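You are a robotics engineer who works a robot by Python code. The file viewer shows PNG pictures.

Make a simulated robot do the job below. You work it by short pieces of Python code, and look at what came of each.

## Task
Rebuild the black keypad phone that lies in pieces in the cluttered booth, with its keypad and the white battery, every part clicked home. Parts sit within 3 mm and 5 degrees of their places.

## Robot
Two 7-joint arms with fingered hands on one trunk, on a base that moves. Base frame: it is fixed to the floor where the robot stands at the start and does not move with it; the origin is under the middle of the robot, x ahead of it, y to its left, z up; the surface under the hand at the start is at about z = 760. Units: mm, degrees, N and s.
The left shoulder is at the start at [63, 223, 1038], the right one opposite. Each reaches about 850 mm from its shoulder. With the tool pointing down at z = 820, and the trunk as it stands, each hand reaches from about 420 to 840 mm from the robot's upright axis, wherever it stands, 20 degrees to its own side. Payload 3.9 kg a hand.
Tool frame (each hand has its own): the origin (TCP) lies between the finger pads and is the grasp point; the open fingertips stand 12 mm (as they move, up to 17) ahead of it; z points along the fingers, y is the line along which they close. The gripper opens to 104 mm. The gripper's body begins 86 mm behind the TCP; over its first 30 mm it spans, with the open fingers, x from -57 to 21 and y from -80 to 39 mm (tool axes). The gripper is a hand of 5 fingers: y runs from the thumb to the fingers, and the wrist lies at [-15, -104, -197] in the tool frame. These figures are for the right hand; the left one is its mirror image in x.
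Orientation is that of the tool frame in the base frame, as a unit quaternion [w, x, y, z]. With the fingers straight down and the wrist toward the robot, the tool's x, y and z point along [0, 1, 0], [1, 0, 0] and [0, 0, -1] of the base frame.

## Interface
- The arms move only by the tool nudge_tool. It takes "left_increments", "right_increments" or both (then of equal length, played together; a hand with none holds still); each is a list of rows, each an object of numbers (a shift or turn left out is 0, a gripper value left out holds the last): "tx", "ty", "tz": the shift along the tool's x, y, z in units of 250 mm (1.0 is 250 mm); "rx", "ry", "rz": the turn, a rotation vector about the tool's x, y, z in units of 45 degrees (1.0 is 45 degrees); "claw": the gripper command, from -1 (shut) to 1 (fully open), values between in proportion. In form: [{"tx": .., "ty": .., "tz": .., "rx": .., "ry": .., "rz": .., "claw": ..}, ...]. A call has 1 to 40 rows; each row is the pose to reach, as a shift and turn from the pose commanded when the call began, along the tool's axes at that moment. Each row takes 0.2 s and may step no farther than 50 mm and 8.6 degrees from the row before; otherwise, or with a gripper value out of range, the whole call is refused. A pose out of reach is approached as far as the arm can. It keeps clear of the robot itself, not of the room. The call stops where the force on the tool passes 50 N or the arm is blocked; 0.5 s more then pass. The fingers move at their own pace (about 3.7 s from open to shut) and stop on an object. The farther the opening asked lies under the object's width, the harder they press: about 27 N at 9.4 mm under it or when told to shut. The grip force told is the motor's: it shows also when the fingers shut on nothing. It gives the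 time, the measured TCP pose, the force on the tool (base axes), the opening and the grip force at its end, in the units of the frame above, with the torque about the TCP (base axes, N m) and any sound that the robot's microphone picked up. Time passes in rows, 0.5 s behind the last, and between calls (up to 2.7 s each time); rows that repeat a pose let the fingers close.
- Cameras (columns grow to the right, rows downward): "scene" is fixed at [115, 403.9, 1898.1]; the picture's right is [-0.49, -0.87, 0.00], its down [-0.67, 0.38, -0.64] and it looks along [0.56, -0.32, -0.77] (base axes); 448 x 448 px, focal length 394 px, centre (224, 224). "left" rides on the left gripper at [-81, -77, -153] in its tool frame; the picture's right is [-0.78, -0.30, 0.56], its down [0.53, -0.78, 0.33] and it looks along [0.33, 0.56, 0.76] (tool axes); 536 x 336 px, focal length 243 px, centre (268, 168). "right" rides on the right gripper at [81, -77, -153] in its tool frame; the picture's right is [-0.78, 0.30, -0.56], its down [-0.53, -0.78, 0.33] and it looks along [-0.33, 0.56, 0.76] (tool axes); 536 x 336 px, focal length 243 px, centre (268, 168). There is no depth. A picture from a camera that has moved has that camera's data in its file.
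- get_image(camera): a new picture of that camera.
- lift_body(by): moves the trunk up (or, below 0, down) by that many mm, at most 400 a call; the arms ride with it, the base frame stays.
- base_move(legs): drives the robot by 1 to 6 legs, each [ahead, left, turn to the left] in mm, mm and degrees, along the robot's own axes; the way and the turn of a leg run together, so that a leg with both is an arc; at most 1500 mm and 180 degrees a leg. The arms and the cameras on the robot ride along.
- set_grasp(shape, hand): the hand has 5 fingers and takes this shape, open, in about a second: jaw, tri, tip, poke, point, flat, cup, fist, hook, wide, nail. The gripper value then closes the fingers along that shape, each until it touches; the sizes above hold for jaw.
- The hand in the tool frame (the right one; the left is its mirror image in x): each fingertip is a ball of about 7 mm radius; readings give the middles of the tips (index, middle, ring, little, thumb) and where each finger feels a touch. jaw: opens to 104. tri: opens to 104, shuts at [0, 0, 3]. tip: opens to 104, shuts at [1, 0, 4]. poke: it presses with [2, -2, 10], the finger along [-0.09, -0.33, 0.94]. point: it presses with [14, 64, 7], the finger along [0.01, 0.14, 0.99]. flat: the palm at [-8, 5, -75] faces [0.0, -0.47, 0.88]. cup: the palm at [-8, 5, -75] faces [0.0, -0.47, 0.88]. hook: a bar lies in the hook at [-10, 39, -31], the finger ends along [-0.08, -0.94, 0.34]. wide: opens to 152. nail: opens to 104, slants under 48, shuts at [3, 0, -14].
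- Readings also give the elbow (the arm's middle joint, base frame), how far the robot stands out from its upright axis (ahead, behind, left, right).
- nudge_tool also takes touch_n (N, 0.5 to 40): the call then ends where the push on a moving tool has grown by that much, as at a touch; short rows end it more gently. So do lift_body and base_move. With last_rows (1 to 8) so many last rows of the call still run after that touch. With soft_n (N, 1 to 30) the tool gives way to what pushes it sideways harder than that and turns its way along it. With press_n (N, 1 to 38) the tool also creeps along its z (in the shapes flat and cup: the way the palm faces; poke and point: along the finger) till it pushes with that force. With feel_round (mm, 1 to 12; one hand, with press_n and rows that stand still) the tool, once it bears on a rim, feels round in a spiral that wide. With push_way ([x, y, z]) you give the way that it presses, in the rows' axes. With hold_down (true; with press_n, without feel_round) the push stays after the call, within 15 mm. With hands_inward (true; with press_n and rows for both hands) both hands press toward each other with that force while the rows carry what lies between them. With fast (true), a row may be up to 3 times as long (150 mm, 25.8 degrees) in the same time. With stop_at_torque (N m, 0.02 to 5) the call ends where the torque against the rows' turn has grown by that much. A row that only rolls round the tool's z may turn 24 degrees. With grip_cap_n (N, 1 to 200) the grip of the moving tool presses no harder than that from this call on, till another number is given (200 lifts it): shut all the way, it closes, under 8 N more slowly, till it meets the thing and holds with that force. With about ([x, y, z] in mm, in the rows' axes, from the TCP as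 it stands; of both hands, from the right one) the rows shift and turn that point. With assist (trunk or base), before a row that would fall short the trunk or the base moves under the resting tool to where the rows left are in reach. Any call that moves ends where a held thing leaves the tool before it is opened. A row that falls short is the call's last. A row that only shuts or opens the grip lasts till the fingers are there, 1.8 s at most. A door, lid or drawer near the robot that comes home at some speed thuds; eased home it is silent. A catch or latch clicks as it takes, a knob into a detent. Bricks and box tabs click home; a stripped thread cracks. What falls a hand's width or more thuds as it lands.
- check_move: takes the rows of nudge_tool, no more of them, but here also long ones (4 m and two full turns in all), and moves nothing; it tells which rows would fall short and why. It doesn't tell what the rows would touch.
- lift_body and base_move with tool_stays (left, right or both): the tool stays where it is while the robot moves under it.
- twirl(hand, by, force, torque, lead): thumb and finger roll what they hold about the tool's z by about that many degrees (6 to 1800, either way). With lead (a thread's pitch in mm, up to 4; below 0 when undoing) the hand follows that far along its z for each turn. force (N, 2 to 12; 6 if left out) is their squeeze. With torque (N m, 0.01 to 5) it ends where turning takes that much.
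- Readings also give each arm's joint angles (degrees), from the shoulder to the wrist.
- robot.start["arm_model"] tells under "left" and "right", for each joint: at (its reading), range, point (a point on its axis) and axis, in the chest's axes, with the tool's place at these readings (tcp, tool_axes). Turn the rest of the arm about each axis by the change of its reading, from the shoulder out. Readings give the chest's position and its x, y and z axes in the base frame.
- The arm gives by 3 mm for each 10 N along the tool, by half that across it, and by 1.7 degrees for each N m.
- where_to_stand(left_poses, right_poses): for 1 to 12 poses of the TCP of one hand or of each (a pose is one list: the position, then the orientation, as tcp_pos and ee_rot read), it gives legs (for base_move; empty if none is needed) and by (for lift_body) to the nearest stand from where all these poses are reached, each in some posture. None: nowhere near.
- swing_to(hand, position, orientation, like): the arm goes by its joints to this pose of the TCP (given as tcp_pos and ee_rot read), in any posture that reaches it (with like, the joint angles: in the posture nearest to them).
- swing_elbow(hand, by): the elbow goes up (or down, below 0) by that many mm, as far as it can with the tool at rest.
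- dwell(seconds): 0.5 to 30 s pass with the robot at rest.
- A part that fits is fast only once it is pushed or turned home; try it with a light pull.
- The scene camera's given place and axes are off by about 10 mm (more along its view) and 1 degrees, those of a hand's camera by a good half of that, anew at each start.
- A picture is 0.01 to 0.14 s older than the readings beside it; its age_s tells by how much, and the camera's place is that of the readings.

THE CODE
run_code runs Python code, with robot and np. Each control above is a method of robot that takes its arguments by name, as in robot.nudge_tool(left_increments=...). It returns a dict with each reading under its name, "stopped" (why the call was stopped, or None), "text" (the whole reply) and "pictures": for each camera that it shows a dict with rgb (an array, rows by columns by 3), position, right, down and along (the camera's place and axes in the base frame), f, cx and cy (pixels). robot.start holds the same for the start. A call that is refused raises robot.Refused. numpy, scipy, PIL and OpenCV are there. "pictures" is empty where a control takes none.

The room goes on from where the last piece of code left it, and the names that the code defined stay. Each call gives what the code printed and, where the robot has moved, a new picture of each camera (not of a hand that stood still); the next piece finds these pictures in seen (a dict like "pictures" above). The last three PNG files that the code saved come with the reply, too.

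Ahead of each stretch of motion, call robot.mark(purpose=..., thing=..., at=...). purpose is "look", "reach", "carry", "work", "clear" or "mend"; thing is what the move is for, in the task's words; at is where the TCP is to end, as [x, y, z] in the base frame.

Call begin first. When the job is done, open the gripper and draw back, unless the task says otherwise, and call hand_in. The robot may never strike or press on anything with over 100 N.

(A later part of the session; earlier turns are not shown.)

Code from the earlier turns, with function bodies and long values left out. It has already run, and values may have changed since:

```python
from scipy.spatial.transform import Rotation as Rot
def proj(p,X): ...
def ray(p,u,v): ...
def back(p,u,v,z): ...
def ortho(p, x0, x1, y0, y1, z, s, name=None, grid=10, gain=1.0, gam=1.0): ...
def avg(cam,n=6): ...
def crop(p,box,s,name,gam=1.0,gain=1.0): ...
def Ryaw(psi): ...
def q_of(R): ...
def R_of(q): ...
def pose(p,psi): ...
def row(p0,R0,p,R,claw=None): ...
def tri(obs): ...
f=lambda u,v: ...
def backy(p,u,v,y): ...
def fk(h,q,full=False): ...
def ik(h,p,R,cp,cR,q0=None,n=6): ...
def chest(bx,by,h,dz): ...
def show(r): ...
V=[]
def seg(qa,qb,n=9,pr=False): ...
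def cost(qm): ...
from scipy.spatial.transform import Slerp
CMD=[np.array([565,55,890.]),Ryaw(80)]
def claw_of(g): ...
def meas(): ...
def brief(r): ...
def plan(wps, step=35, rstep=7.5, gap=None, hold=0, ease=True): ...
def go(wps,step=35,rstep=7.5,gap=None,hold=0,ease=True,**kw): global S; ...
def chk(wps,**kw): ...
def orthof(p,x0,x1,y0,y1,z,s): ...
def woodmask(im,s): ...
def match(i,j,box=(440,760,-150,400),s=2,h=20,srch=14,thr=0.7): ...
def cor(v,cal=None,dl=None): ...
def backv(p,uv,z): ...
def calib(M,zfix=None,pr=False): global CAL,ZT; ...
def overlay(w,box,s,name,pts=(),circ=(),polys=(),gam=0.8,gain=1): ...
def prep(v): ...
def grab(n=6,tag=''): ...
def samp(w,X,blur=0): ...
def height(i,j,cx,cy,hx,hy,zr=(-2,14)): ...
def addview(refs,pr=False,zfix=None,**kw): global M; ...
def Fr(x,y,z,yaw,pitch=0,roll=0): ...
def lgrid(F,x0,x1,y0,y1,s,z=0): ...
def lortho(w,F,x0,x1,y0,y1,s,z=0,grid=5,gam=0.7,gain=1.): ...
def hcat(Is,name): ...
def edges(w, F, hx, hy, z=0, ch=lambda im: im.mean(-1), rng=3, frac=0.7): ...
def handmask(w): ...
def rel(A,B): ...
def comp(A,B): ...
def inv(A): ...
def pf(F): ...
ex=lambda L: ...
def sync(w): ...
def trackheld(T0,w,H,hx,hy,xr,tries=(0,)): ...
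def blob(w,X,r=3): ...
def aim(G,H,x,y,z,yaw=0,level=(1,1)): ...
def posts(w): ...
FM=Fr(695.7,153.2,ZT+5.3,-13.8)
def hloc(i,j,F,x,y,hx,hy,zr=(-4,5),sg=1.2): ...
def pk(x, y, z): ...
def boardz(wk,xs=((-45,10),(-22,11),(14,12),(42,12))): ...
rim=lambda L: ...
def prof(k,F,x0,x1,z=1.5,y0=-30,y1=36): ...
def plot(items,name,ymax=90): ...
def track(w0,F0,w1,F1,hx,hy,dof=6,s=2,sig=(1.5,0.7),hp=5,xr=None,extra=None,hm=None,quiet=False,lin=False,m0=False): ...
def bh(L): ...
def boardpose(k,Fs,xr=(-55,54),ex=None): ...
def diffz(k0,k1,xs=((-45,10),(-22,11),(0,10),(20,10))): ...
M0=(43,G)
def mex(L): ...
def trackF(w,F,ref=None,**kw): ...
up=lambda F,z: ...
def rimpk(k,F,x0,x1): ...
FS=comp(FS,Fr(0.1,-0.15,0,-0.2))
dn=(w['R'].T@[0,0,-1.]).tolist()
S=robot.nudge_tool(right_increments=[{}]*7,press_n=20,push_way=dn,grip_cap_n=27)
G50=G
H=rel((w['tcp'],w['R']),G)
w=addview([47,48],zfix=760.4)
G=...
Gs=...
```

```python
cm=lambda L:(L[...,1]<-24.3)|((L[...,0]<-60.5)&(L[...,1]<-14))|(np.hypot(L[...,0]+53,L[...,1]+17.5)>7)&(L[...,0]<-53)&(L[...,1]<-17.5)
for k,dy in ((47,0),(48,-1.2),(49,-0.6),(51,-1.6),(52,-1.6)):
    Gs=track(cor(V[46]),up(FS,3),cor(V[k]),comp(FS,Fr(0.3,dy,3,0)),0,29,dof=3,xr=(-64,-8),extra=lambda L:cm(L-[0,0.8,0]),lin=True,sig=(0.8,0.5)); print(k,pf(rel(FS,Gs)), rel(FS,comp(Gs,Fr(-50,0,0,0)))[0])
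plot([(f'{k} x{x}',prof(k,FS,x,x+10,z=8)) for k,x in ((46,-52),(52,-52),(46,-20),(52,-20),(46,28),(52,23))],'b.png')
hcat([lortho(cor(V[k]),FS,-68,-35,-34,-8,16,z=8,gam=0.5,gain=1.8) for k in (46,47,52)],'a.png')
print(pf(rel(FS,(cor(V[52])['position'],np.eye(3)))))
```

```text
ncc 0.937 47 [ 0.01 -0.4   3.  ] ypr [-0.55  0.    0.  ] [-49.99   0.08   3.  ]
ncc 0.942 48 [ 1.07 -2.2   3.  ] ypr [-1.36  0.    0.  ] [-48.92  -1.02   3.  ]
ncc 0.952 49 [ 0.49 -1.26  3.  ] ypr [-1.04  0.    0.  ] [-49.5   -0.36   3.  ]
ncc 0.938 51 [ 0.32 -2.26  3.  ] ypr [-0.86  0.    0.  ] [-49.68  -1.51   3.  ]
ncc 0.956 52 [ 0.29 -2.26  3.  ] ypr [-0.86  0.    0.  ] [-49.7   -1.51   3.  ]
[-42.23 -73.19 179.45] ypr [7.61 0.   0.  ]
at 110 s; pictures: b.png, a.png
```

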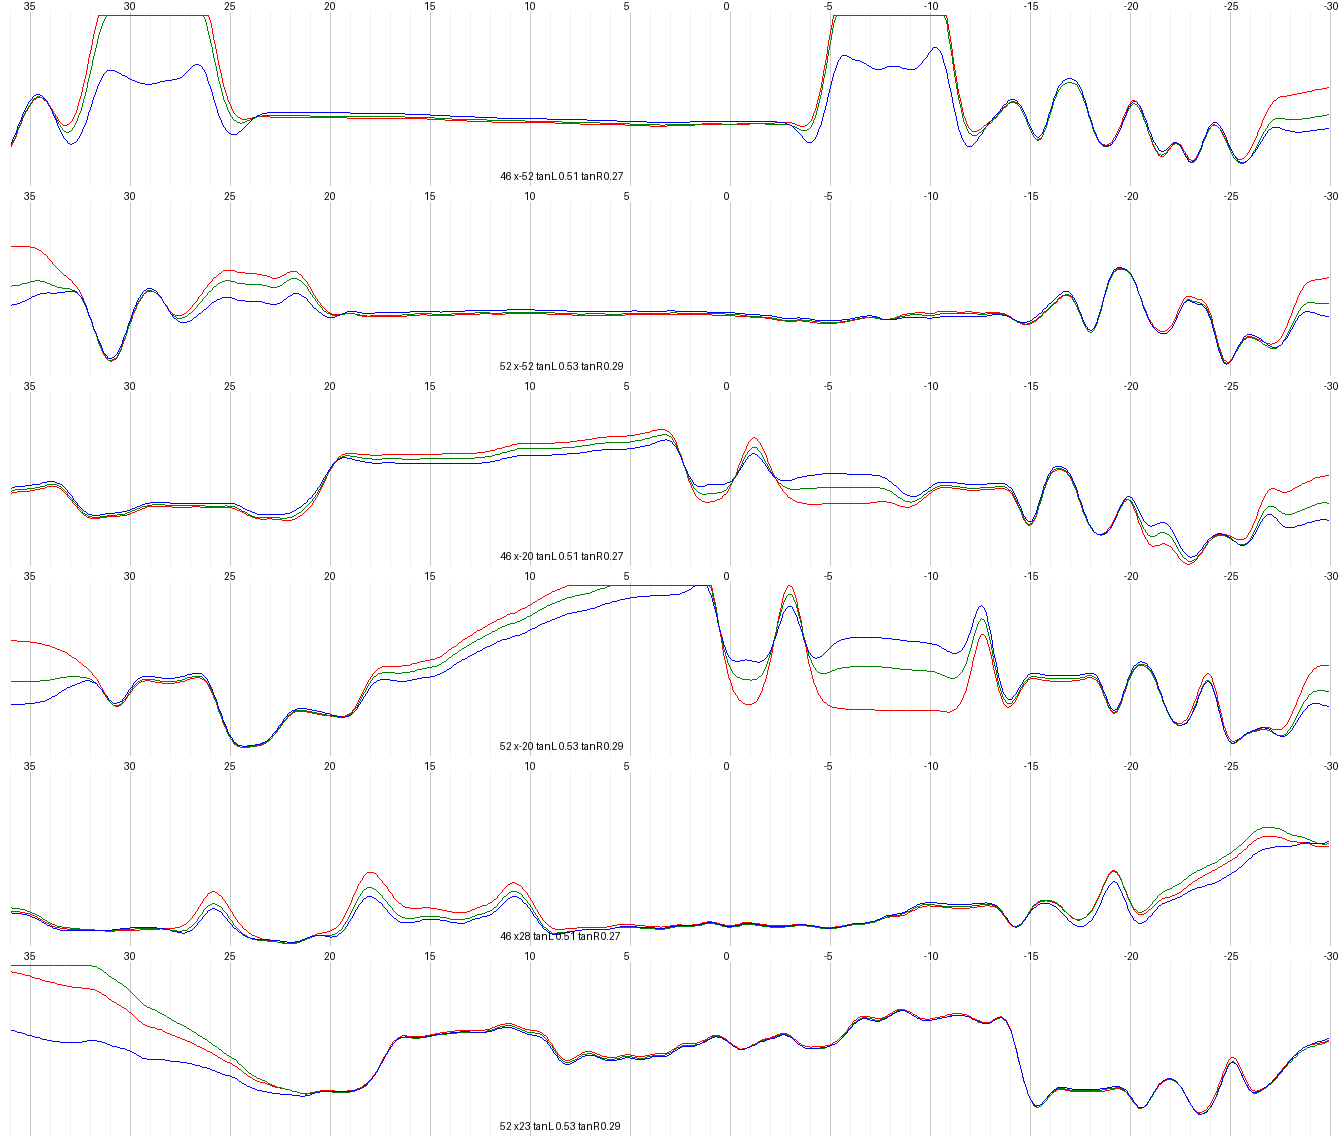

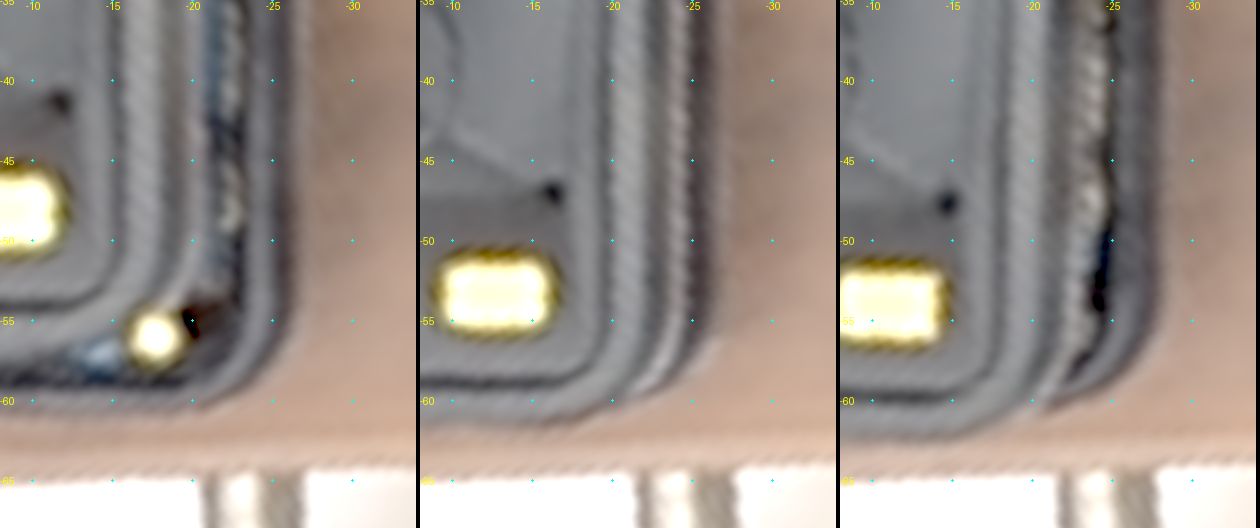

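```python
FS46=FS; FS=comp(FS46,Fr(0.3,-2.2,0,-0.6))
H=rel((w['tcp'],w['R']),G); sync(w)
robot.mark(purpose='mend',thing='rear frame',at=[512.6,280.4,768.5])
T_=aim(G,H,-0.2,0,18,0)
go([(T_[0],T_[1],2.2)],ease=False,grip_cap_n=8)
def shellpose(wk,F=None):
    F=F or FS
    Gs=track(cor(V[46]),up(FS46,3),wk,up(F,3),0,29,dof=3,xr=(-64,-8),extra=lambda L:cm(L-[0,0.8,0]),lin=True,sig=(0.8,0.5)); print('shell',pf(rel(FS,Gs)),'at -50',rel(FS,comp(Gs,Fr(-50,0,0,0)))[0][:2])
    Gb=track(cor(V[46]),up(FS46,6.3),wk,up(F,6.3),0,12,dof=3,xr=(-11,22),extra=lambda L:L[...,1]>-6,lin=True); print('board',pf(rel(FS,Gb))); return up(Gs,-3)
v=grab(8,tag='frame near2'); w=addview([47,48],zfix=760.4)
G=trackF(w,comp((w['tcp'],w['R']),H)); H=rel((w['tcp'],w['R']),G); print(pf(rel(FS,G)),H[0]); shellpose(w)
```

```text
stopped: None | clock: 111.1 | tcp_pos: [513.0, 280.3, 771.1] | ee_rot: [-0.117, 0.064, 0.991, 0.004] | ft_force: [0.2, 1.2, 0.5] | moment: [0.01, 0.04, -0.02] | finger_gap: 50.0 | grip_force: 8.5 | fingertips: [[0.7, 29.1, -12.3], [-9.2, -1.8, -59.1], [-25.8, -4.3, -64.7], [-37.1, -5.2, -71.0], [1.2, -29.6, -13.6]] | touch: [[-2.8, 25.8, -6.6], -, -, -, [-1.9, -25.3, -4.6]] | joint angles: [67.3, 26.7, -54.3, 91.4, 82.2, -75.9, -14.4] | elbow: [409.7, -82.3, 882.8] | right joints allow a turn about the tool's z of: [200.0, -100.0]
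matches 53
cal [  0.35  -0.4   -0.44   0.9    0.22   6.23 760.33] sd [0.03 0.03 0.04 0.34 0.36 0.33 0.29] med px 0.036194993211078386 4583
view 53 tcp [512.78 281.1  771.7 ] cmd [512.83 280.43 772.49] dl [-0.07  0.03 -0.05 -0.17  0.25  0.52] psi 82.67255879132138
ncc 0.941 [-0.26  0.61 17.56] ypr [ 1.09 -0.82 -1.11] [ 1.47  0.64 -6.12]
ncc 0.914 shell [0.06 0.11 3.  ] ypr [0.36 0.   0.  ] at -50 [-49.94  -0.21]
ncc 0.973 board [ 0.22 -0.01  6.3 ] ypr [0.58 0.   0.  ]
at 111 s; pictures: scene, right
```

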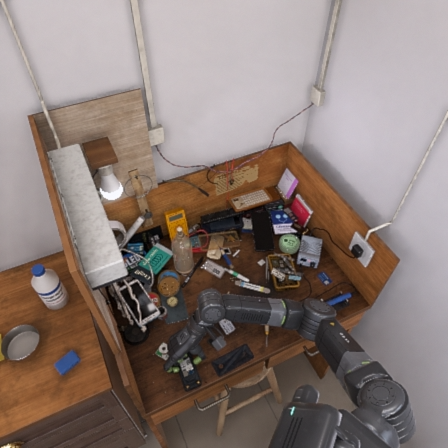

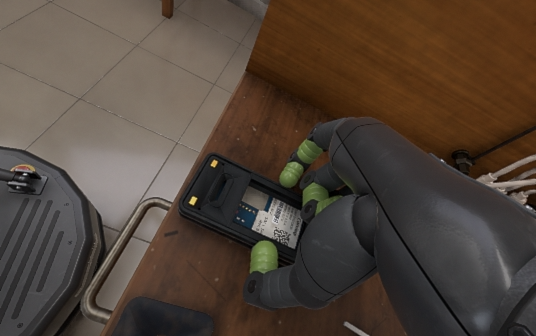

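```python
FS=comp(FS,Fr(0,0.1,0,0.25)); sync(w)
T_=aim(G,H,-0.2,0,15.6,0)
go([(T_[0],T_[1],0.7)],ease=False)
v=grab(8,tag='frame on2'); w=addview([47,48],zfix=760.4)
G=trackF(w,comp((w['tcp'],w['R']),H)); H=rel((w['tcp'],w['R']),G); print(pf(rel(FS,G)),H[0]); shellpose(w)
```

```text
stopped: None | clock: 112.0 | tcp_pos: [512.3, 280.2, 771.1] | ee_rot: [-0.116, 0.071, 0.991, 0.007] | ft_force: [0.8, -0.7, 0.5] | moment: [-0.02, 0.04, -0.01] | finger_gap: 50.0 | grip_force: 8.1 | fingertips: [[1.3, 29.9, -11.8], [-9.2, -1.8, -59.1], [-25.8, -4.3, -64.7], [-37.1, -5.2, -71.0], [1.2, -29.6, -13.6]] | touch: [[-2.1, 26.4, -5.8], -, -, -, [-2.1, -25.0, -5.2]] | joint angles: [66.7, 27.1, -54.1, 92.1, 81.5, -75.1, -13.5] | elbow: [408.7, -83.5, 882.6] | right joints allow a turn about the tool's z of: [200.0, -110.0]
matches 51
cal [  0.35  -0.4   -0.44   0.94   0.24   6.23 760.36] sd [0.03 0.03 0.04 0.34 0.35 0.33 0.29] med px 0.03617002846399703 4634
view 54 tcp [512.87 280.73 770.09] cmd [512.76 280.59 769.74] dl [-0.06  0.02  0.01  0.46 -0.31 -0.76] psi 81.74247537936836
ncc 0.953 [ 0.12  0.44 15.39] ypr [-0.75  0.49 -0.49] [ 1.1   0.97 -5.62]
ncc 0.937 shell [ 0.15 -0.52  3.  ] ypr [-0.67  0.    0.  ] at -50 [-49.85   0.06]
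ncc 0.972 board [ 0.45 -0.2   6.3 ] ypr [0.05 0.   0.  ]
at 112 s; pictures: scene
```

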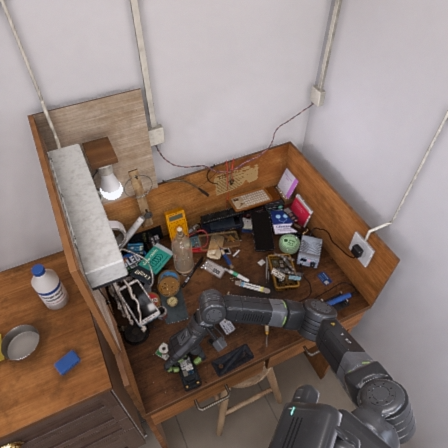

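```python
sync(w)
robot.mark(purpose='clear',thing='rear frame',at=[512.8,280.7,771])
go([(w['tcp']+[0,0,0.7],CMD[1])],gap=58)
psi=90+Rot.from_matrix(FS[1]).as_euler('ZYX',degrees=True)[0]-0.5
def sp(x,y,z):
    p_=FS[0]+FS[1]@[x,y,0]; p_[2]=z; return p_
robot.mark(purpose='work',thing='rear frame',at=sp(44,0,769).tolist())
go([(sp(4,0,783),Slerp([0,1],Rot.from_matrix([CMD[1],Ryaw(psi)]))(0.25).as_matrix(),10),(sp(44,0,785),psi,16)],rstep=4)
v=grab(8,tag='frame free'); w=addview([36,37,42],zfix=760.4)
def mex2(L):
    x,y=L[...,0],L[...,1]
    return ~((x>-25.5)&(x<30.5)&(y<15)&(y>-20.3))&~((np.abs(x+40.5)<3.2)&(np.abs(y+1)<12))&(np.hypot(np.maximum(np.abs(x)-54,0),np.maximum(np.abs(y)-18.5,0))<5.8)&(np.hypot(x-43,y-3)>9)
for ref in ((18,FM),(22,FM),M0):
    G=track(cor(V[ref[0]]),ref[1],w,comp(FS,Fr(0,0.4,15,-0.7)),57,24,xr=(-59.5,59),extra=mex2,m0=True,sig=(1.5,0.8,0.5),hp=3); print(pf(rel(FS,G)))
shellpose(w)
crop(w,(100,100,330,290),6,'a.png',0.5,1.5)
```

```text
stopped: None | clock: 113.4 | tcp_pos: [512.2, 280.1, 770.7] | ee_rot: [-0.116, 0.073, 0.991, 0.007] | ft_force: [0.7, 0.4, 0.5] | moment: [0.02, -0.01, 0.02] | finger_gap: 57.6 | grip_force: 0.0 | fingertips: [[0.1, 34.6, -6.0], [-9.0, -3.5, -51.2], [-25.0, -5.9, -60.2], [-37.7, -7.8, -65.1], [0.1, -36.1, -8.4]] | joint angles: [66.7, 27.1, -54.2, 92.1, 81.5, -75.1, -13.5] | elbow: [408.7, -83.5, 882.6] | right joints allow a turn about the tool's z of: [200.0, -110.0]
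stopped: None | clock: 114.9 | tcp_pos: [557.0, 273.2, 785.9] | ee_rot: [0.0, 0.072, 0.997, -0.002] | ft_force: [0.3, -0.3, 0.7] | moment: [-0.02, -0.01, -0.02] | finger_gap: 57.8 | grip_force: 0.0 | fingertips: [[0.0, 35.4, -5.3], [-9.4, -3.8, -48.6], [-25.4, -6.3, -56.2], [-36.6, -8.0, -62.0], [0.1, -36.8, -6.8]] | joint angles: [70.0, 28.0, -55.2, 93.3, 73.3, -73.1, -16.5] | elbow: [416.0, -87.2, 896.6] | right joints allow a turn about the tool's z of: [190.0, -140.0]
matches 154
cal [  0.34  -0.4   -0.44   0.93   0.23   6.24 760.36] sd [0.03 0.03 0.04 0.34 0.35 0.33 0.29] med px 0.03595217474458504 4788
view 55 tcp [556.3  273.44 784.77] cmd [556.63 275.16 785.  ] dl [-0.04 -0.   -0.03 -0.42  0.25 -0.73] psi 81.72448871708401
ncc 0.907 [-0.14 -0.21 15.53] ypr [-1.59 -0.49  0.81]
ncc 0.917 [-0.01 -0.3  15.45] ypr [-1.54 -0.22  0.42]
ncc 0.954 [-0.05 -0.28 16.14] ypr [-1.12  0.37 -0.69]
ncc 0.925 shell [-0.05 -0.89  3.  ] ypr [-0.54  0.    0.  ] at -50 [-50.04  -0.41]
ncc 0.966 board [ 0.43 -0.66  6.3 ] ypr [0.11 0.   0.  ]
at 115 s; pictures: scene, right, a.png
```

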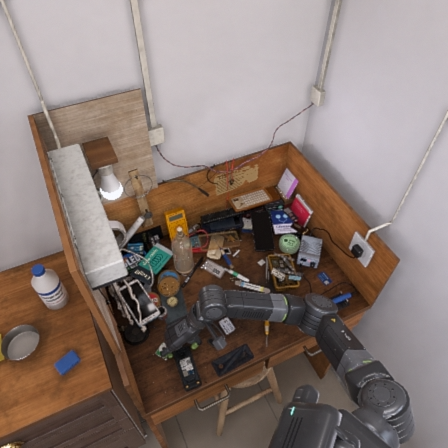

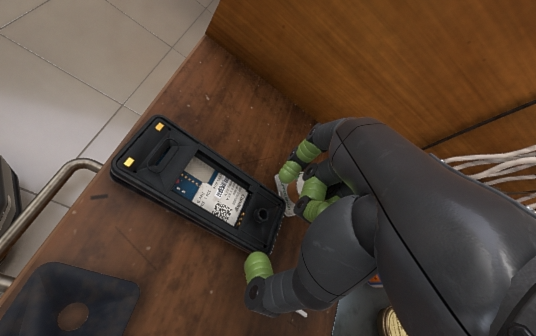

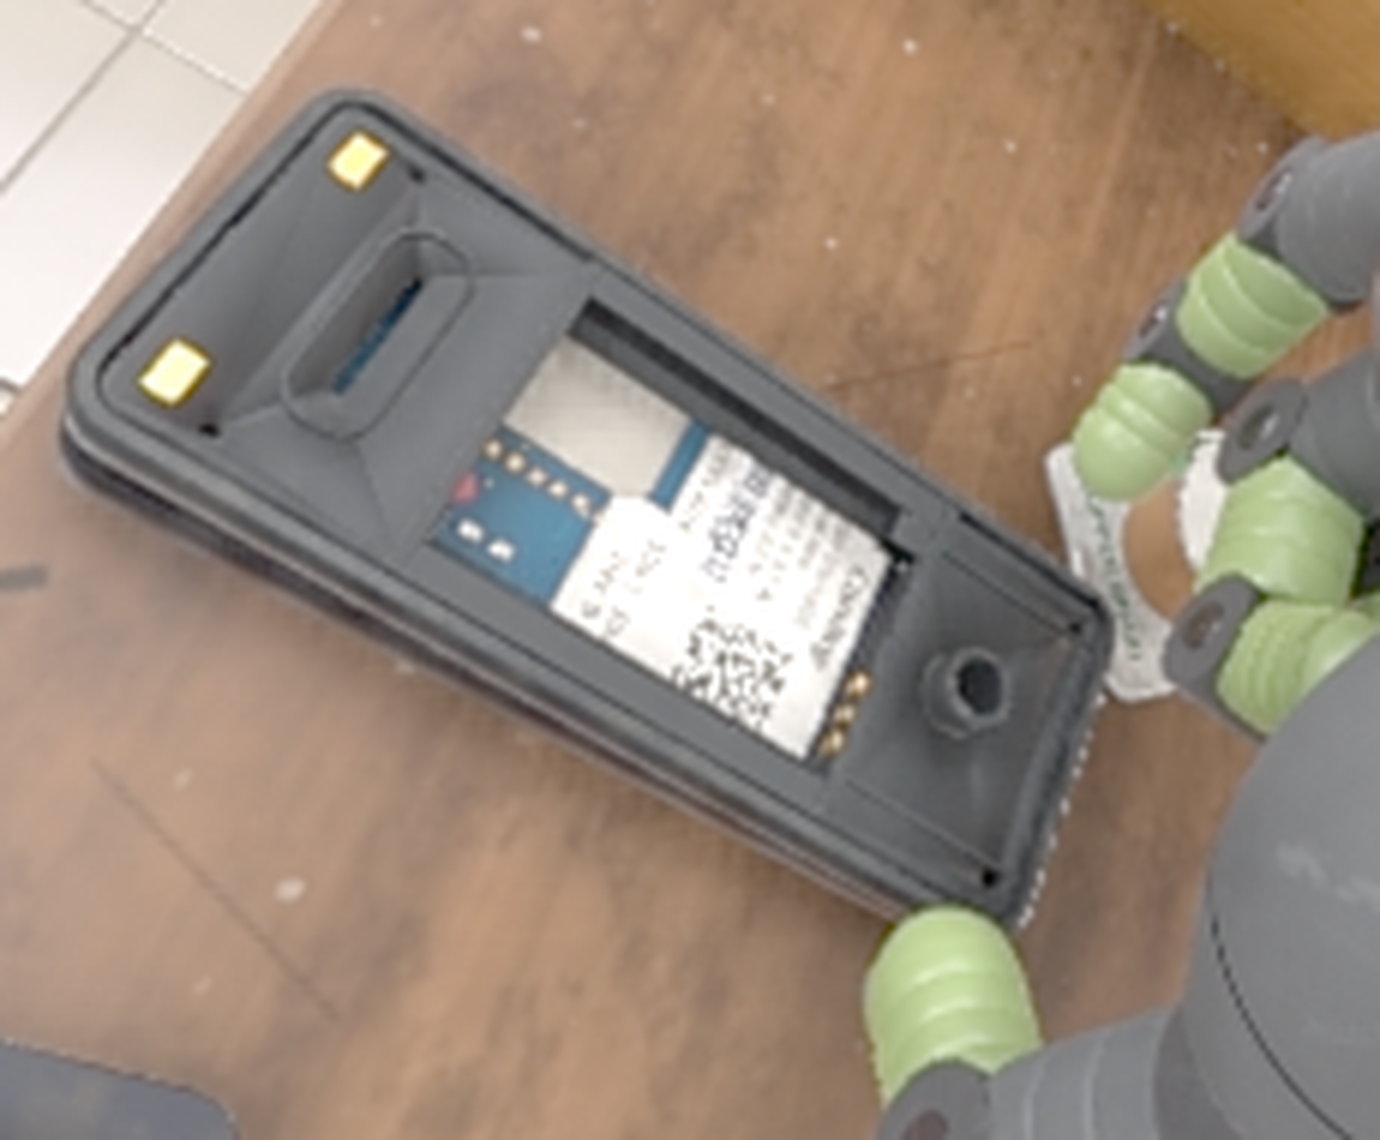

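```python
FS=comp(FS,Fr(0,-0.6,0,-0.7)); G55=track(cor(V[22]),FM,w,comp(FS,Fr(0,0.3,15.5,-0.7)),57,24,xr=(-59.5,59),extra=mex2,m0=True,sig=(0.8,0.5),hp=3); sync(w)
go([(sp(45,0,777),psi,3)],gap=22,hold=2,ease=False)
go([(sp(45,0,771),psi,3)],hold=8,press_n=20,ease=False)
v=grab(8,tag='frame top 20N'); w=addview([37,55],zfix=760.4)
def framepose(w,xr=(-59.5,30)):
    G=track(cor(V[55]),G55,w,comp(FS,Fr(0,0.3,14.5,-0.5)),57,24,xr=xr,extra=mex2,m0=True,sig=(1.5,0.8,0.5),hp=3); print('frame',pf(rel(FS,G))); return G
G=framepose(w); shellpose(w)
```

```text
ncc 0.917 stopped: None | clock: 116.4 | tcp_pos: [556.6, 273.3, 777.1] | ee_rot: [0.0, 0.072, 0.997, 0.002] | ft_force: [-0.4, -0.3, -0.3] | mean force: [0.26, 0.21, 0.04] | moment: [0.03, -0.02, 0.01] | finger_gap: 23.2 | grip_force: 0.1 | fingertips: [[3.4, 18.6, -13.4], [-9.4, -3.8, -48.6], [-25.4, -6.3, -56.2], [-36.6, -8.0, -62.0], [1.7, -19.5, -15.0]] | joint angles: [69.1, 28.0, -55.4, 93.0, 72.8, -72.0, -17.2] | elbow: [412.0, -89.3, 888.6] | right joints allow a turn about the tool's z of: [190.0, -140.0]
stopped: None | clock: 119.0 | tcp_pos: [558.9, 276.9, 764.3] | ee_rot: [0.004, 0.073, 0.997, 0.011] | ft_force: [0.2, 0.7, 19.9] | mean force: [0.45, 0.62, 18.8] | moment: [0.19, 0.05, -0.04] | finger_gap: 21.9 | grip_force: 0.7 | fingertips: [[2.6, 16.1, -17.0], [-8.8, -3.7, -50.2], [-25.1, -6.5, -57.6], [-36.3, -7.7, -63.7], [2.2, -15.0, -17.0]] | touch: [[6.2, 19.6, -9.9], -, -, -, [0.0, -16.4, -10.1]] | joint angles: [67.5, 27.8, -55.4, 92.0, 72.1, -69.8, -18.6] | elbow: [413.2, -88.1, 885.9] | right joints allow a turn about the tool's z of: [100.0, -140.0] | heard: snap, snap
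matches 102
cal [  0.34  -0.4   -0.44   0.94   0.22   6.24 760.36] sd [0.03 0.03 0.04 0.34 0.35 0.33 0.29] med px 0.03582086284781491 4890
view 56 tcp [558.45 277.59 764.89] cmd [558.9 276.9 764.3] dl [-0.01 -0.   -0.02 -0.12  0.48  0.39] psi 81.61591097839006
ncc 0.981 frame [ 0.    0.93 13.62] ypr [-0.92  0.15  0.73]
ncc 0.934 shell [ 0.16 -0.81  3.  ] ypr [-0.39  0.    0.  ] at -50 [-49.84  -0.47]
ncc 0.961 board [ 0.35 -0.25  6.3 ] ypr [0.52 0.   0.  ]
at 119 s; pictures: scene, right
```

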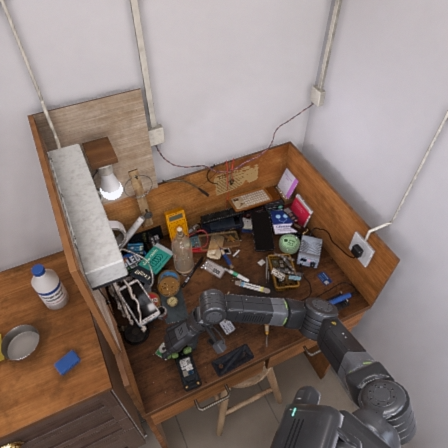

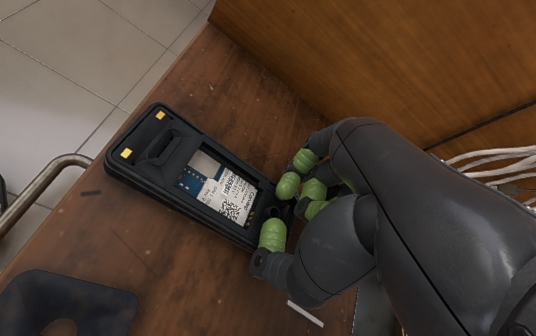

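```python
S=robot.nudge_tool(right_increments=[{}]*8,press_n=34); brief(S)
v=grab(8,tag='frame top 34N'); w=addview([55,56],zfix=760.4)
G=framepose(w); shellpose(w)
def fshift(k0,k1,z=15):
    for xr in ((-59.5,-35),(-35,0),(0,28)):
        F_=comp(FS,Fr(0,0.3,z,-0.7)); Gk=track(cor(V[k0]),F_,cor(V[k1]),F_,57,24,dof=2,xr=xr,extra=mex2,m0=True,sig=(1,0.6),hp=3,quiet=True); print('  ',xr,rel(F_,Gk)[0][:2],round(track.ncc,2))
fshift(55,56); fshift(56,57)
plot([(f'{k} x{x}',prof(k,FS,x,x+14,z=8)) for x in (-50,5) for k in (55,56,57)],'b.png')
```

```text
stopped: None | clock: 120.8 | tcp_pos: [558.5, 278.6, 764.1] | ee_rot: [0.004, 0.075, 0.997, 0.013] | ft_force: [-0.1, -2.3, 33.2] | mean force: [0.57, -1.13, 31.1] | moment: [0.05, 0.07, -0.03] | finger_gap: 22.9 | grip_force: 3.1 | fingertips: [[2.6, 16.1, -17.0], [-9.7, -4.3, -51.7], [-25.1, -6.7, -60.4], [-36.2, -6.8, -65.1], [2.3, -16.2, -18.2]] | touch: [[5.9, 19.7, -9.8], -, -, -, [0.5, -21.1, -11.2]] | joint angles: [67.3, 27.6, -55.4, 91.8, 71.7, -69.5, -18.6] | elbow: [411.7, -88.2, 885.0] | right joints allow a turn about the tool's z of: [100.0, -140.0] | heard: pop
matches 103
cal [  0.34  -0.4   -0.44   0.93   0.22   6.24 760.36] sd [0.03 0.03 0.04 0.34 0.35 0.33 0.29] med px 0.035361140699510143 4993
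view 57 tcp [558.54 277.82 764.17] cmd [558.9 276.9 764.3] dl [ 0.   -0.06 -0.02  0.11  0.02 -0.07] psi 81.38659858081131
ncc 0.979 frame [ 0.04  0.87 13.77] ypr [-0.84  0.17  0.63]
ncc 0.938 shell [ 0.19 -0.72  3.  ] ypr [-0.26  0.    0.  ] at -50 [-49.81  -0.49]
ncc 0.966 board [ 0.41 -0.14  6.3 ] ypr [0.95 0.   0.  ]
   (-59.5, -35) [ 0.24 -0.13] 0.98
   (-35, 0) [-0.04 -0.42] 0.96
   (0, 28) [-0.67 -0.49] 0.96
   (-59.5, -35) [ 0.   -0.05] 0.99
   (-35, 0) [0.04 0.  ] 1.0
   (0, 28) [0.07 0.02] 1.0
at 121 s; pictures: scene, b.png
```

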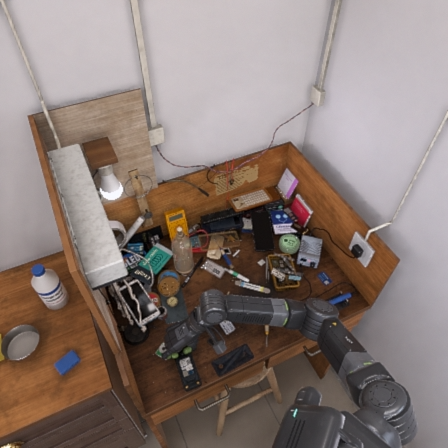

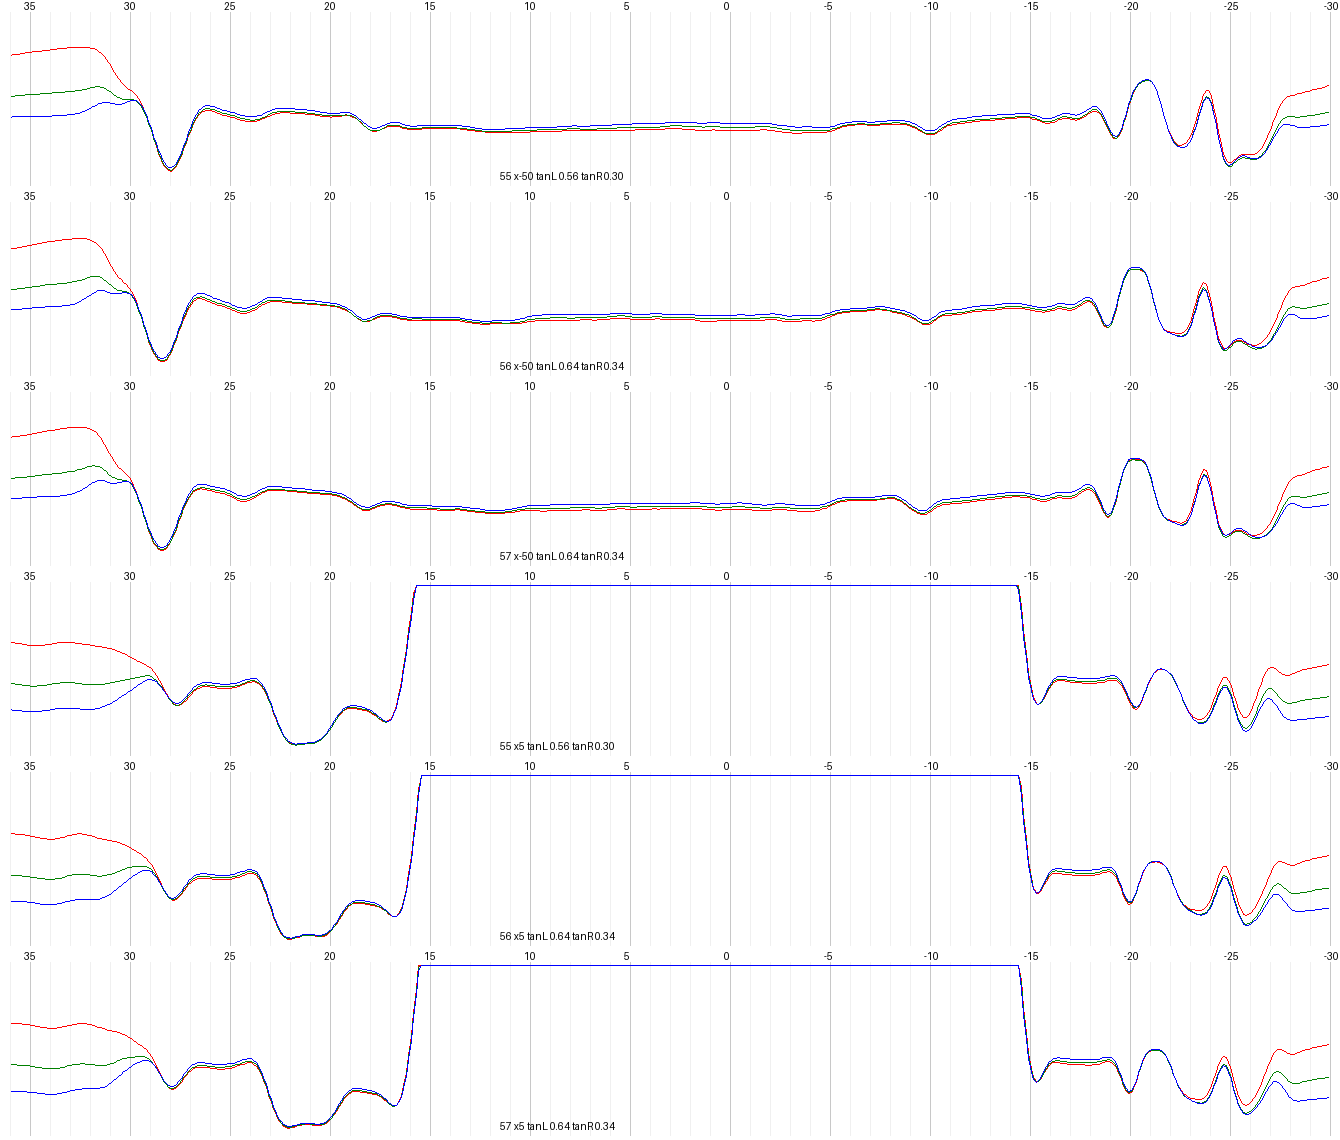

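```python
def unload(h=8):
    global S
    f=S['right_ft_force'][2]; d=f*0.52+h; n=int(np.ceil(d/9))
    S=robot.nudge_tool(right_increments=[{'tz':-d*(i+1)/n/250} for i in range(n)]); brief(S)
unload(10)
v=grab(8,tag='frame top released'); w=addview([55,56],zfix=760.4); sync(w)
G=framepose(w); shellpose(w); fshift(55,58); fshift(57,58)
```

```text
stopped: stopped in row 4 (right hand): the held thing left the tool; the commanded pose is now the measured one | clock: 122.0 | tcp_pos: [555.2, 274.8, 772.8] | ee_rot: [0.001, 0.074, 0.997, 0.001] | ft_force: [-0.1, -0.5, 0.3] | moment: [-0.01, -0.05, -0.02] | finger_gap: 22.3 | grip_force: 0.0 | fingertips: [[2.6, 19.0, -13.1], [-8.1, -3.9, -47.5], [-24.7, -6.9, -56.6], [-36.9, -5.6, -64.2], [1.7, -19.6, -15.0]] | joint angles: [68.4, 27.9, -55.3, 93.0, 72.2, -71.8, -17.1] | elbow: [409.8, -87.2, 889.0] | right joints allow a turn about the tool's z of: [180.0, -140.0] | stopped in row 4 (right hand): the held thing left the tool; the commanded pose is now the measured one
matches 105
cal [  0.34  -0.4   -0.44   0.92   0.22   6.26 760.36] sd [0.03 0.03 0.04 0.34 0.35 0.33 0.29] med px 0.035259605694250684 5098
view 58 tcp [556.27 274.82 772.13] cmd [558.9 276.9 764.3] dl [-0.03  0.04 -0.04  0.4  -0.   -0.74] psi 81.52475215992798
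ncc 0.984 frame [-0.36  0.29 13.65] ypr [-1.11 -0.33  0.92]
ncc 0.928 shell [-0.24 -1.34  3.  ] ypr [-0.51  0.    0.  ] at -50 [-50.24  -0.89]
ncc 0.967 board [ 0.05 -0.74  6.3 ] ypr [0.77 0.   0.  ]
   (-59.5, -35) [-0.07 -0.77] 0.98
   (-35, 0) [-0.32 -0.96] 0.98
   (0, 28) [-1.03 -0.99] 0.97
   (-59.5, -35) [-0.31 -0.6 ] 0.99
   (-35, 0) [-0.28 -0.58] 0.98
   (0, 28) [-0.52 -0.57] 0.99
at 122 s; pictures: scene, right
```

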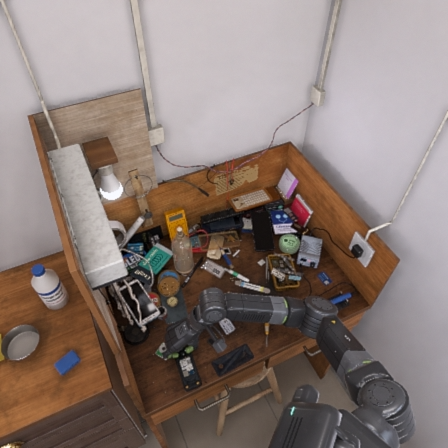

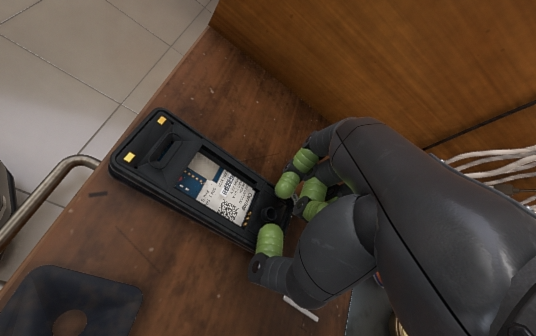

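```python
FS=comp(FS,Fr(-0.3,-1.2,0,-0.4))
robot.mark(purpose='work',thing='rear frame',at=sp(-44,0,766).tolist())
go([(sp(38,0.8,779),psi,8),(sp(-36,0.8,779),psi,28),(sp(-44,0.8,774),psi,8)])
v=grab(8,tag='frame bottom hover'); w=addview([10,34,35],zfix=760.4)
go([(sp(-44,0.8,770.5),psi,3)],hold=6,press_n=15,ease=False)
v=grab(8,tag='frame bottom 15'); w=addview([34,59],zfix=760.4)
S=robot.nudge_tool(right_increments=[{}]*7,press_n=34); brief(S)
v=grab(8,tag='frame bottom 34'); w=addview([34,59],zfix=760.4)
def pads(k):
    wk=cor(V[k]); out=[]
    for s_ in (1,-1):
        Pw,L=lgrid(FS,-60,-46,s_*16-7+1,s_*16+7+1,10,14); im=samp(wk,Pw); g=im[...,0]-im[...,2]; g=np.clip(g/np.percentile(g,90),0.15,0.7)-0.15
        out.append((L[...,:2]*g[...,None]).sum((0,1))/g.sum())
    out=np.array(out); c_=rel(FS,(wk['position'],np.eye(3)))[0]; d=np.linalg.norm(out[0]-out[1])
    print(k,V[k]['tag'],'mid',out.mean(0),'sep',round(d,2),'z',round(c_[2]-(c_[2]-14)*32/d,2),'cam',c_)
for k in (48,49,50,54,55,56,57,58,59,60,61): pads(k)
hcat([lortho(cor(V[k]),FS,-68,-40,-34,30,7,z=8,gam=0.5,gain=1.8) for k in (59,60,61)],'a.png')
crop(w,(200,150,310,270),10,'b.png',0.5,1.8)
```

```text
stopped: None | clock: 123.7 | tcp_pos: [468.5, 288.1, 773.4] | ee_rot: [0.0, 0.074, 0.997, 0.0] | ft_force: [0.0, 0.0, 0.5] | moment: [0.01, -0.01, -0.02] | finger_gap: 22.3 | grip_force: 0.0 | fingertips: [[2.6, 19.0, -13.1], [-8.3, -3.6, -47.2], [-25.0, -7.6, -54.4], [-35.8, -8.2, -62.0], [1.7, -19.6, -15.0]] | joint angles: [64.2, 29.3, -57.6, 110.8, 64.3, -73.7, -1.5] | elbow: [400.6, -98.1, 869.4] | right joints allow a turn about the tool's z of: [80.0, -180.0]
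matches 27
cal [  0.34  -0.4   -0.44   0.92   0.21   6.25 760.37] sd [0.03 0.03 0.04 0.34 0.35 0.33 0.29] med px 0.0352859347124001 5125
view 59 tcp [468.76 287.8  773.39] cmd [469.17 287.23 774.  ] dl [-0.04  0.06 -0.04 -0.5  -0.26  0.08] psi 81.44981790144493
stopped: None | clock: 125.7 | tcp_pos: [469.7, 289.9, 768.0] | ee_rot: [0.001, 0.072, 0.997, 0.008] | ft_force: [0.0, 0.3, 15.8] | mean force: [0.93, 0.23, 16.7] | moment: [0.19, 0.07, 0.03] | finger_gap: 21.4 | grip_force: 0.0 | fingertips: [[3.4, 17.9, -14.3], [-8.3, -3.6, -47.2], [-25.0, -7.6, -54.4], [-35.8, -8.2, -62.0], [1.7, -19.6, -15.0]] | touch: [[4.5, 21.3, -7.7], -, -, -, [2.7, -23.1, -7.7]] | joint angles: [63.2, 29.4, -57.6, 110.4, 63.8, -72.2, -2.4] | elbow: [396.3, -98.5, 868.4] | right joints allow a turn about the tool's z of: [80.0, -180.0] | heard: snap
matches 13
cal [  0.34  -0.39  -0.44   0.92   0.21   6.24 760.37] sd [0.03 0.03 0.03 0.34 0.35 0.33 0.29] med px 0.03534546682190083 5138
view 60 tcp [469.6  289.45 768.06] cmd [469.7 289.9 768. ] dl [ 0.01 -0.   -0.01 -0.41 -0.29  0.36] psi 81.59641787774736
stopped: None | clock: 127.7 | tcp_pos: [469.7, 290.3, 767.6] | ee_rot: [0.004, 0.073, 0.997, 0.012] | ft_force: [-1.7, -3.4, 32.7] | mean force: [-0.88, -3.15, 31.07] | moment: [0.1, 0.15, 0.02] | finger_gap: 22.0 | grip_force: 0.0 | fingertips: [[2.8, 16.7, -14.2], [-8.3, -3.6, -47.2], [-25.0, -7.6, -54.4], [-35.8, -8.2, -62.0], [1.7, -19.6, -15.0]] | touch: [[5.3, 20.8, -8.2], -, -, -, [1.0, -23.0, -8.6]] | joint angles: [63.0, 29.4, -57.6, 110.1, 63.7, -71.6, -2.9] | elbow: [394.6, -97.0, 867.1] | right joints allow a turn about the tool's z of: [80.0, -180.0]
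matches 13
cal [  0.34  -0.39  -0.43   0.92   0.21   6.23 760.37] sd [0.03 0.03 0.03 0.34 0.35 0.33 0.29] med px 0.03533410634070271 5151
view 61 tcp [469.62 289.82 767.67] cmd [469.7 289.9 768. ] dl [ 0.04  0.03  0.02 -0.01 -0.25  0.1 ] psi 81.65968424373762
48 frame on mid [-52.52   3.06] sep 32.81 z 17.93 cam [-39.79 -69.73 173.05]
49 frame press mid [-52.82   3.62] sep 32.61 z 16.94 cam [-41.03 -71.01 170.33]
50 frame press2 mid [-52.8    3.75] sep 32.52 z 16.49 cam [-41.7  -70.45 169.65]
54 frame on2 mid [-52.71   2.44] sep 32.39 z 15.91 cam [-40.79 -71.77 172.34]
55 frame free mid [-53.     2.36] sep 32.46 z 16.25 cam [-32.86 -72.6  173.08]
56 frame top 20N mid [-52.89   2.32] sep 32.42 z 15.75 cam [-32.47 -71.97 150.71]
57 frame top 34N mid [-52.86   2.26] sep 32.42 z 15.77 cam [-33.23 -71.81 149.52]
58 frame top released mid [-53.08   1.76] sep 32.25 z 15.12 cam [-33.7  -71.89 159.81]
59 frame bottom hover mid [-51.07   2.06] sep 33.12 z 19.0 cam [-121.93  -72.24  161.47]
60 frame bottom 15 mid [-50.29   2.34] sep 34.2 z 23.05 cam [-121.55  -73.36  154.61]
61 frame bottom 34 mid [-50.22   2.31] sep 34.26 z 23.18 cam [-122.05  -74.39  153.25]
at 128 s; pictures: scene, right, a.png, b.png
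```

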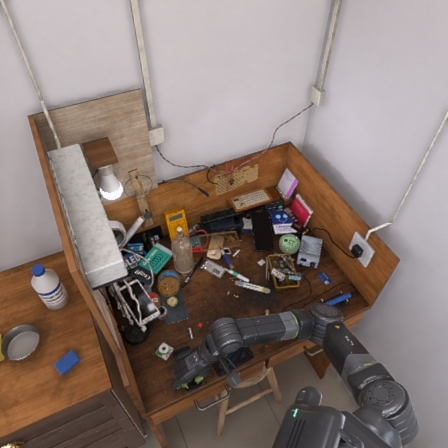

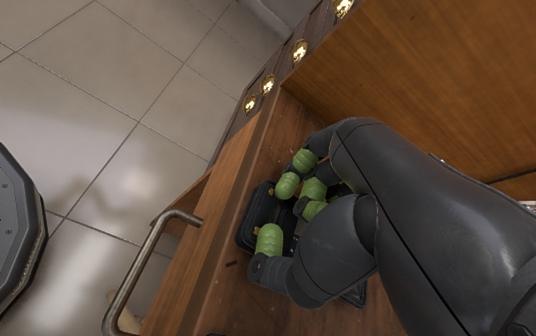

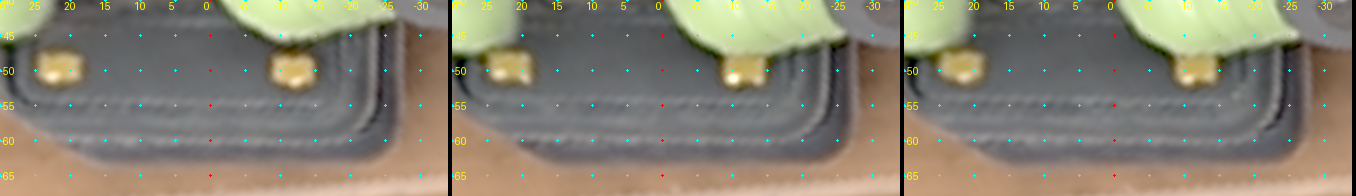

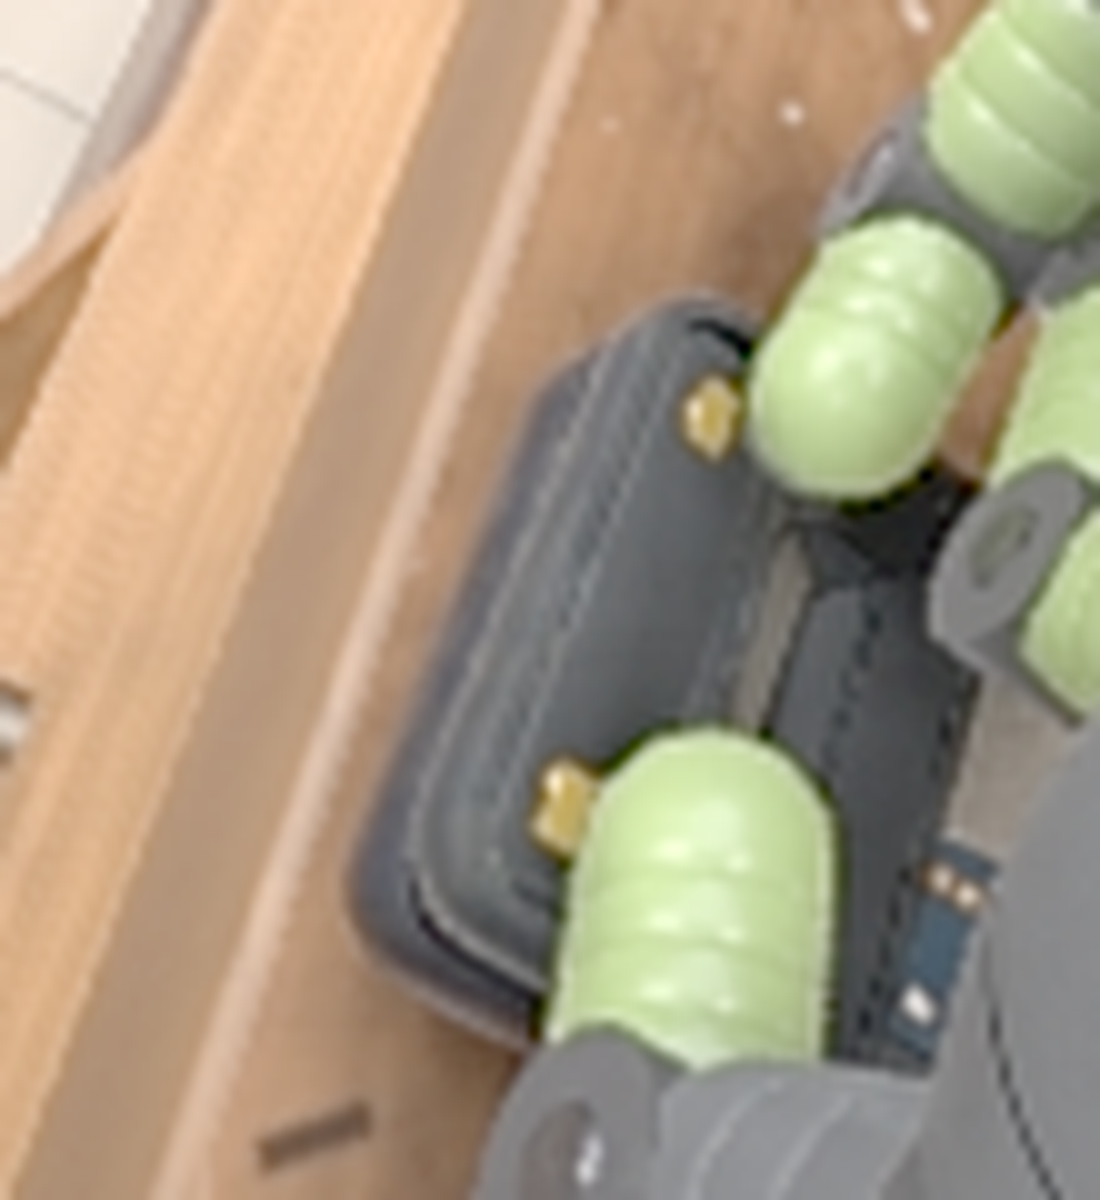

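```python
unload(10)
v=grab(8,tag='frame bottom released'); w=addview([34,59],zfix=760.4); sync(w); pads(62)
hcat([lortho(cor(V[k]),FS,-68,-40,-34,34,8,z=8,gam=0.5,gain=1.8) for k in (59,62)],'a.png')
crop(w,(200,150,380,320),7,'b.png',0.5,1.8)
```

```text
stopped: None | clock: 129.0 | tcp_pos: [469.0, 288.6, 775.8] | ee_rot: [-0.001, 0.074, 0.997, 0.003] | ft_force: [-0.5, 0.1, -0.6] | moment: [0.0, -0.01, -0.02] | finger_gap: 26.1 | grip_force: 0.0 | fingertips: [[1.9, 21.8, -12.0], [-8.3, -3.6, -47.2], [-25.0, -7.6, -54.4], [-35.8, -8.2, -62.0], [1.8, -19.9, -14.8]] | joint angles: [64.5, 29.2, -57.2, 110.9, 64.6, -74.2, -1.4] | elbow: [401.1, -99.3, 871.9] | right joints allow a turn about the tool's z of: [80.0, -180.0] | heard: pop, pop
matches 18
cal [  0.33  -0.39  -0.43   0.93   0.21   6.22 760.37] sd [0.03 0.03 0.03 0.34 0.35 0.33 0.29] med px 0.03534922032546864 5169
view 62 tcp [469.06 288.08 776.5 ] cmd [469.7 289.9 768. ] dl [-0.09 -0.1  -0.02  0.09 -0.6   0.7 ] psi 81.52924124138299
62 frame bottom released mid [-51.11   4.74] sep 34.21 z 23.71 cam [-121.69  -72.7   164.25]
at 129 s; pictures: scene, right, a.png, b.png
```

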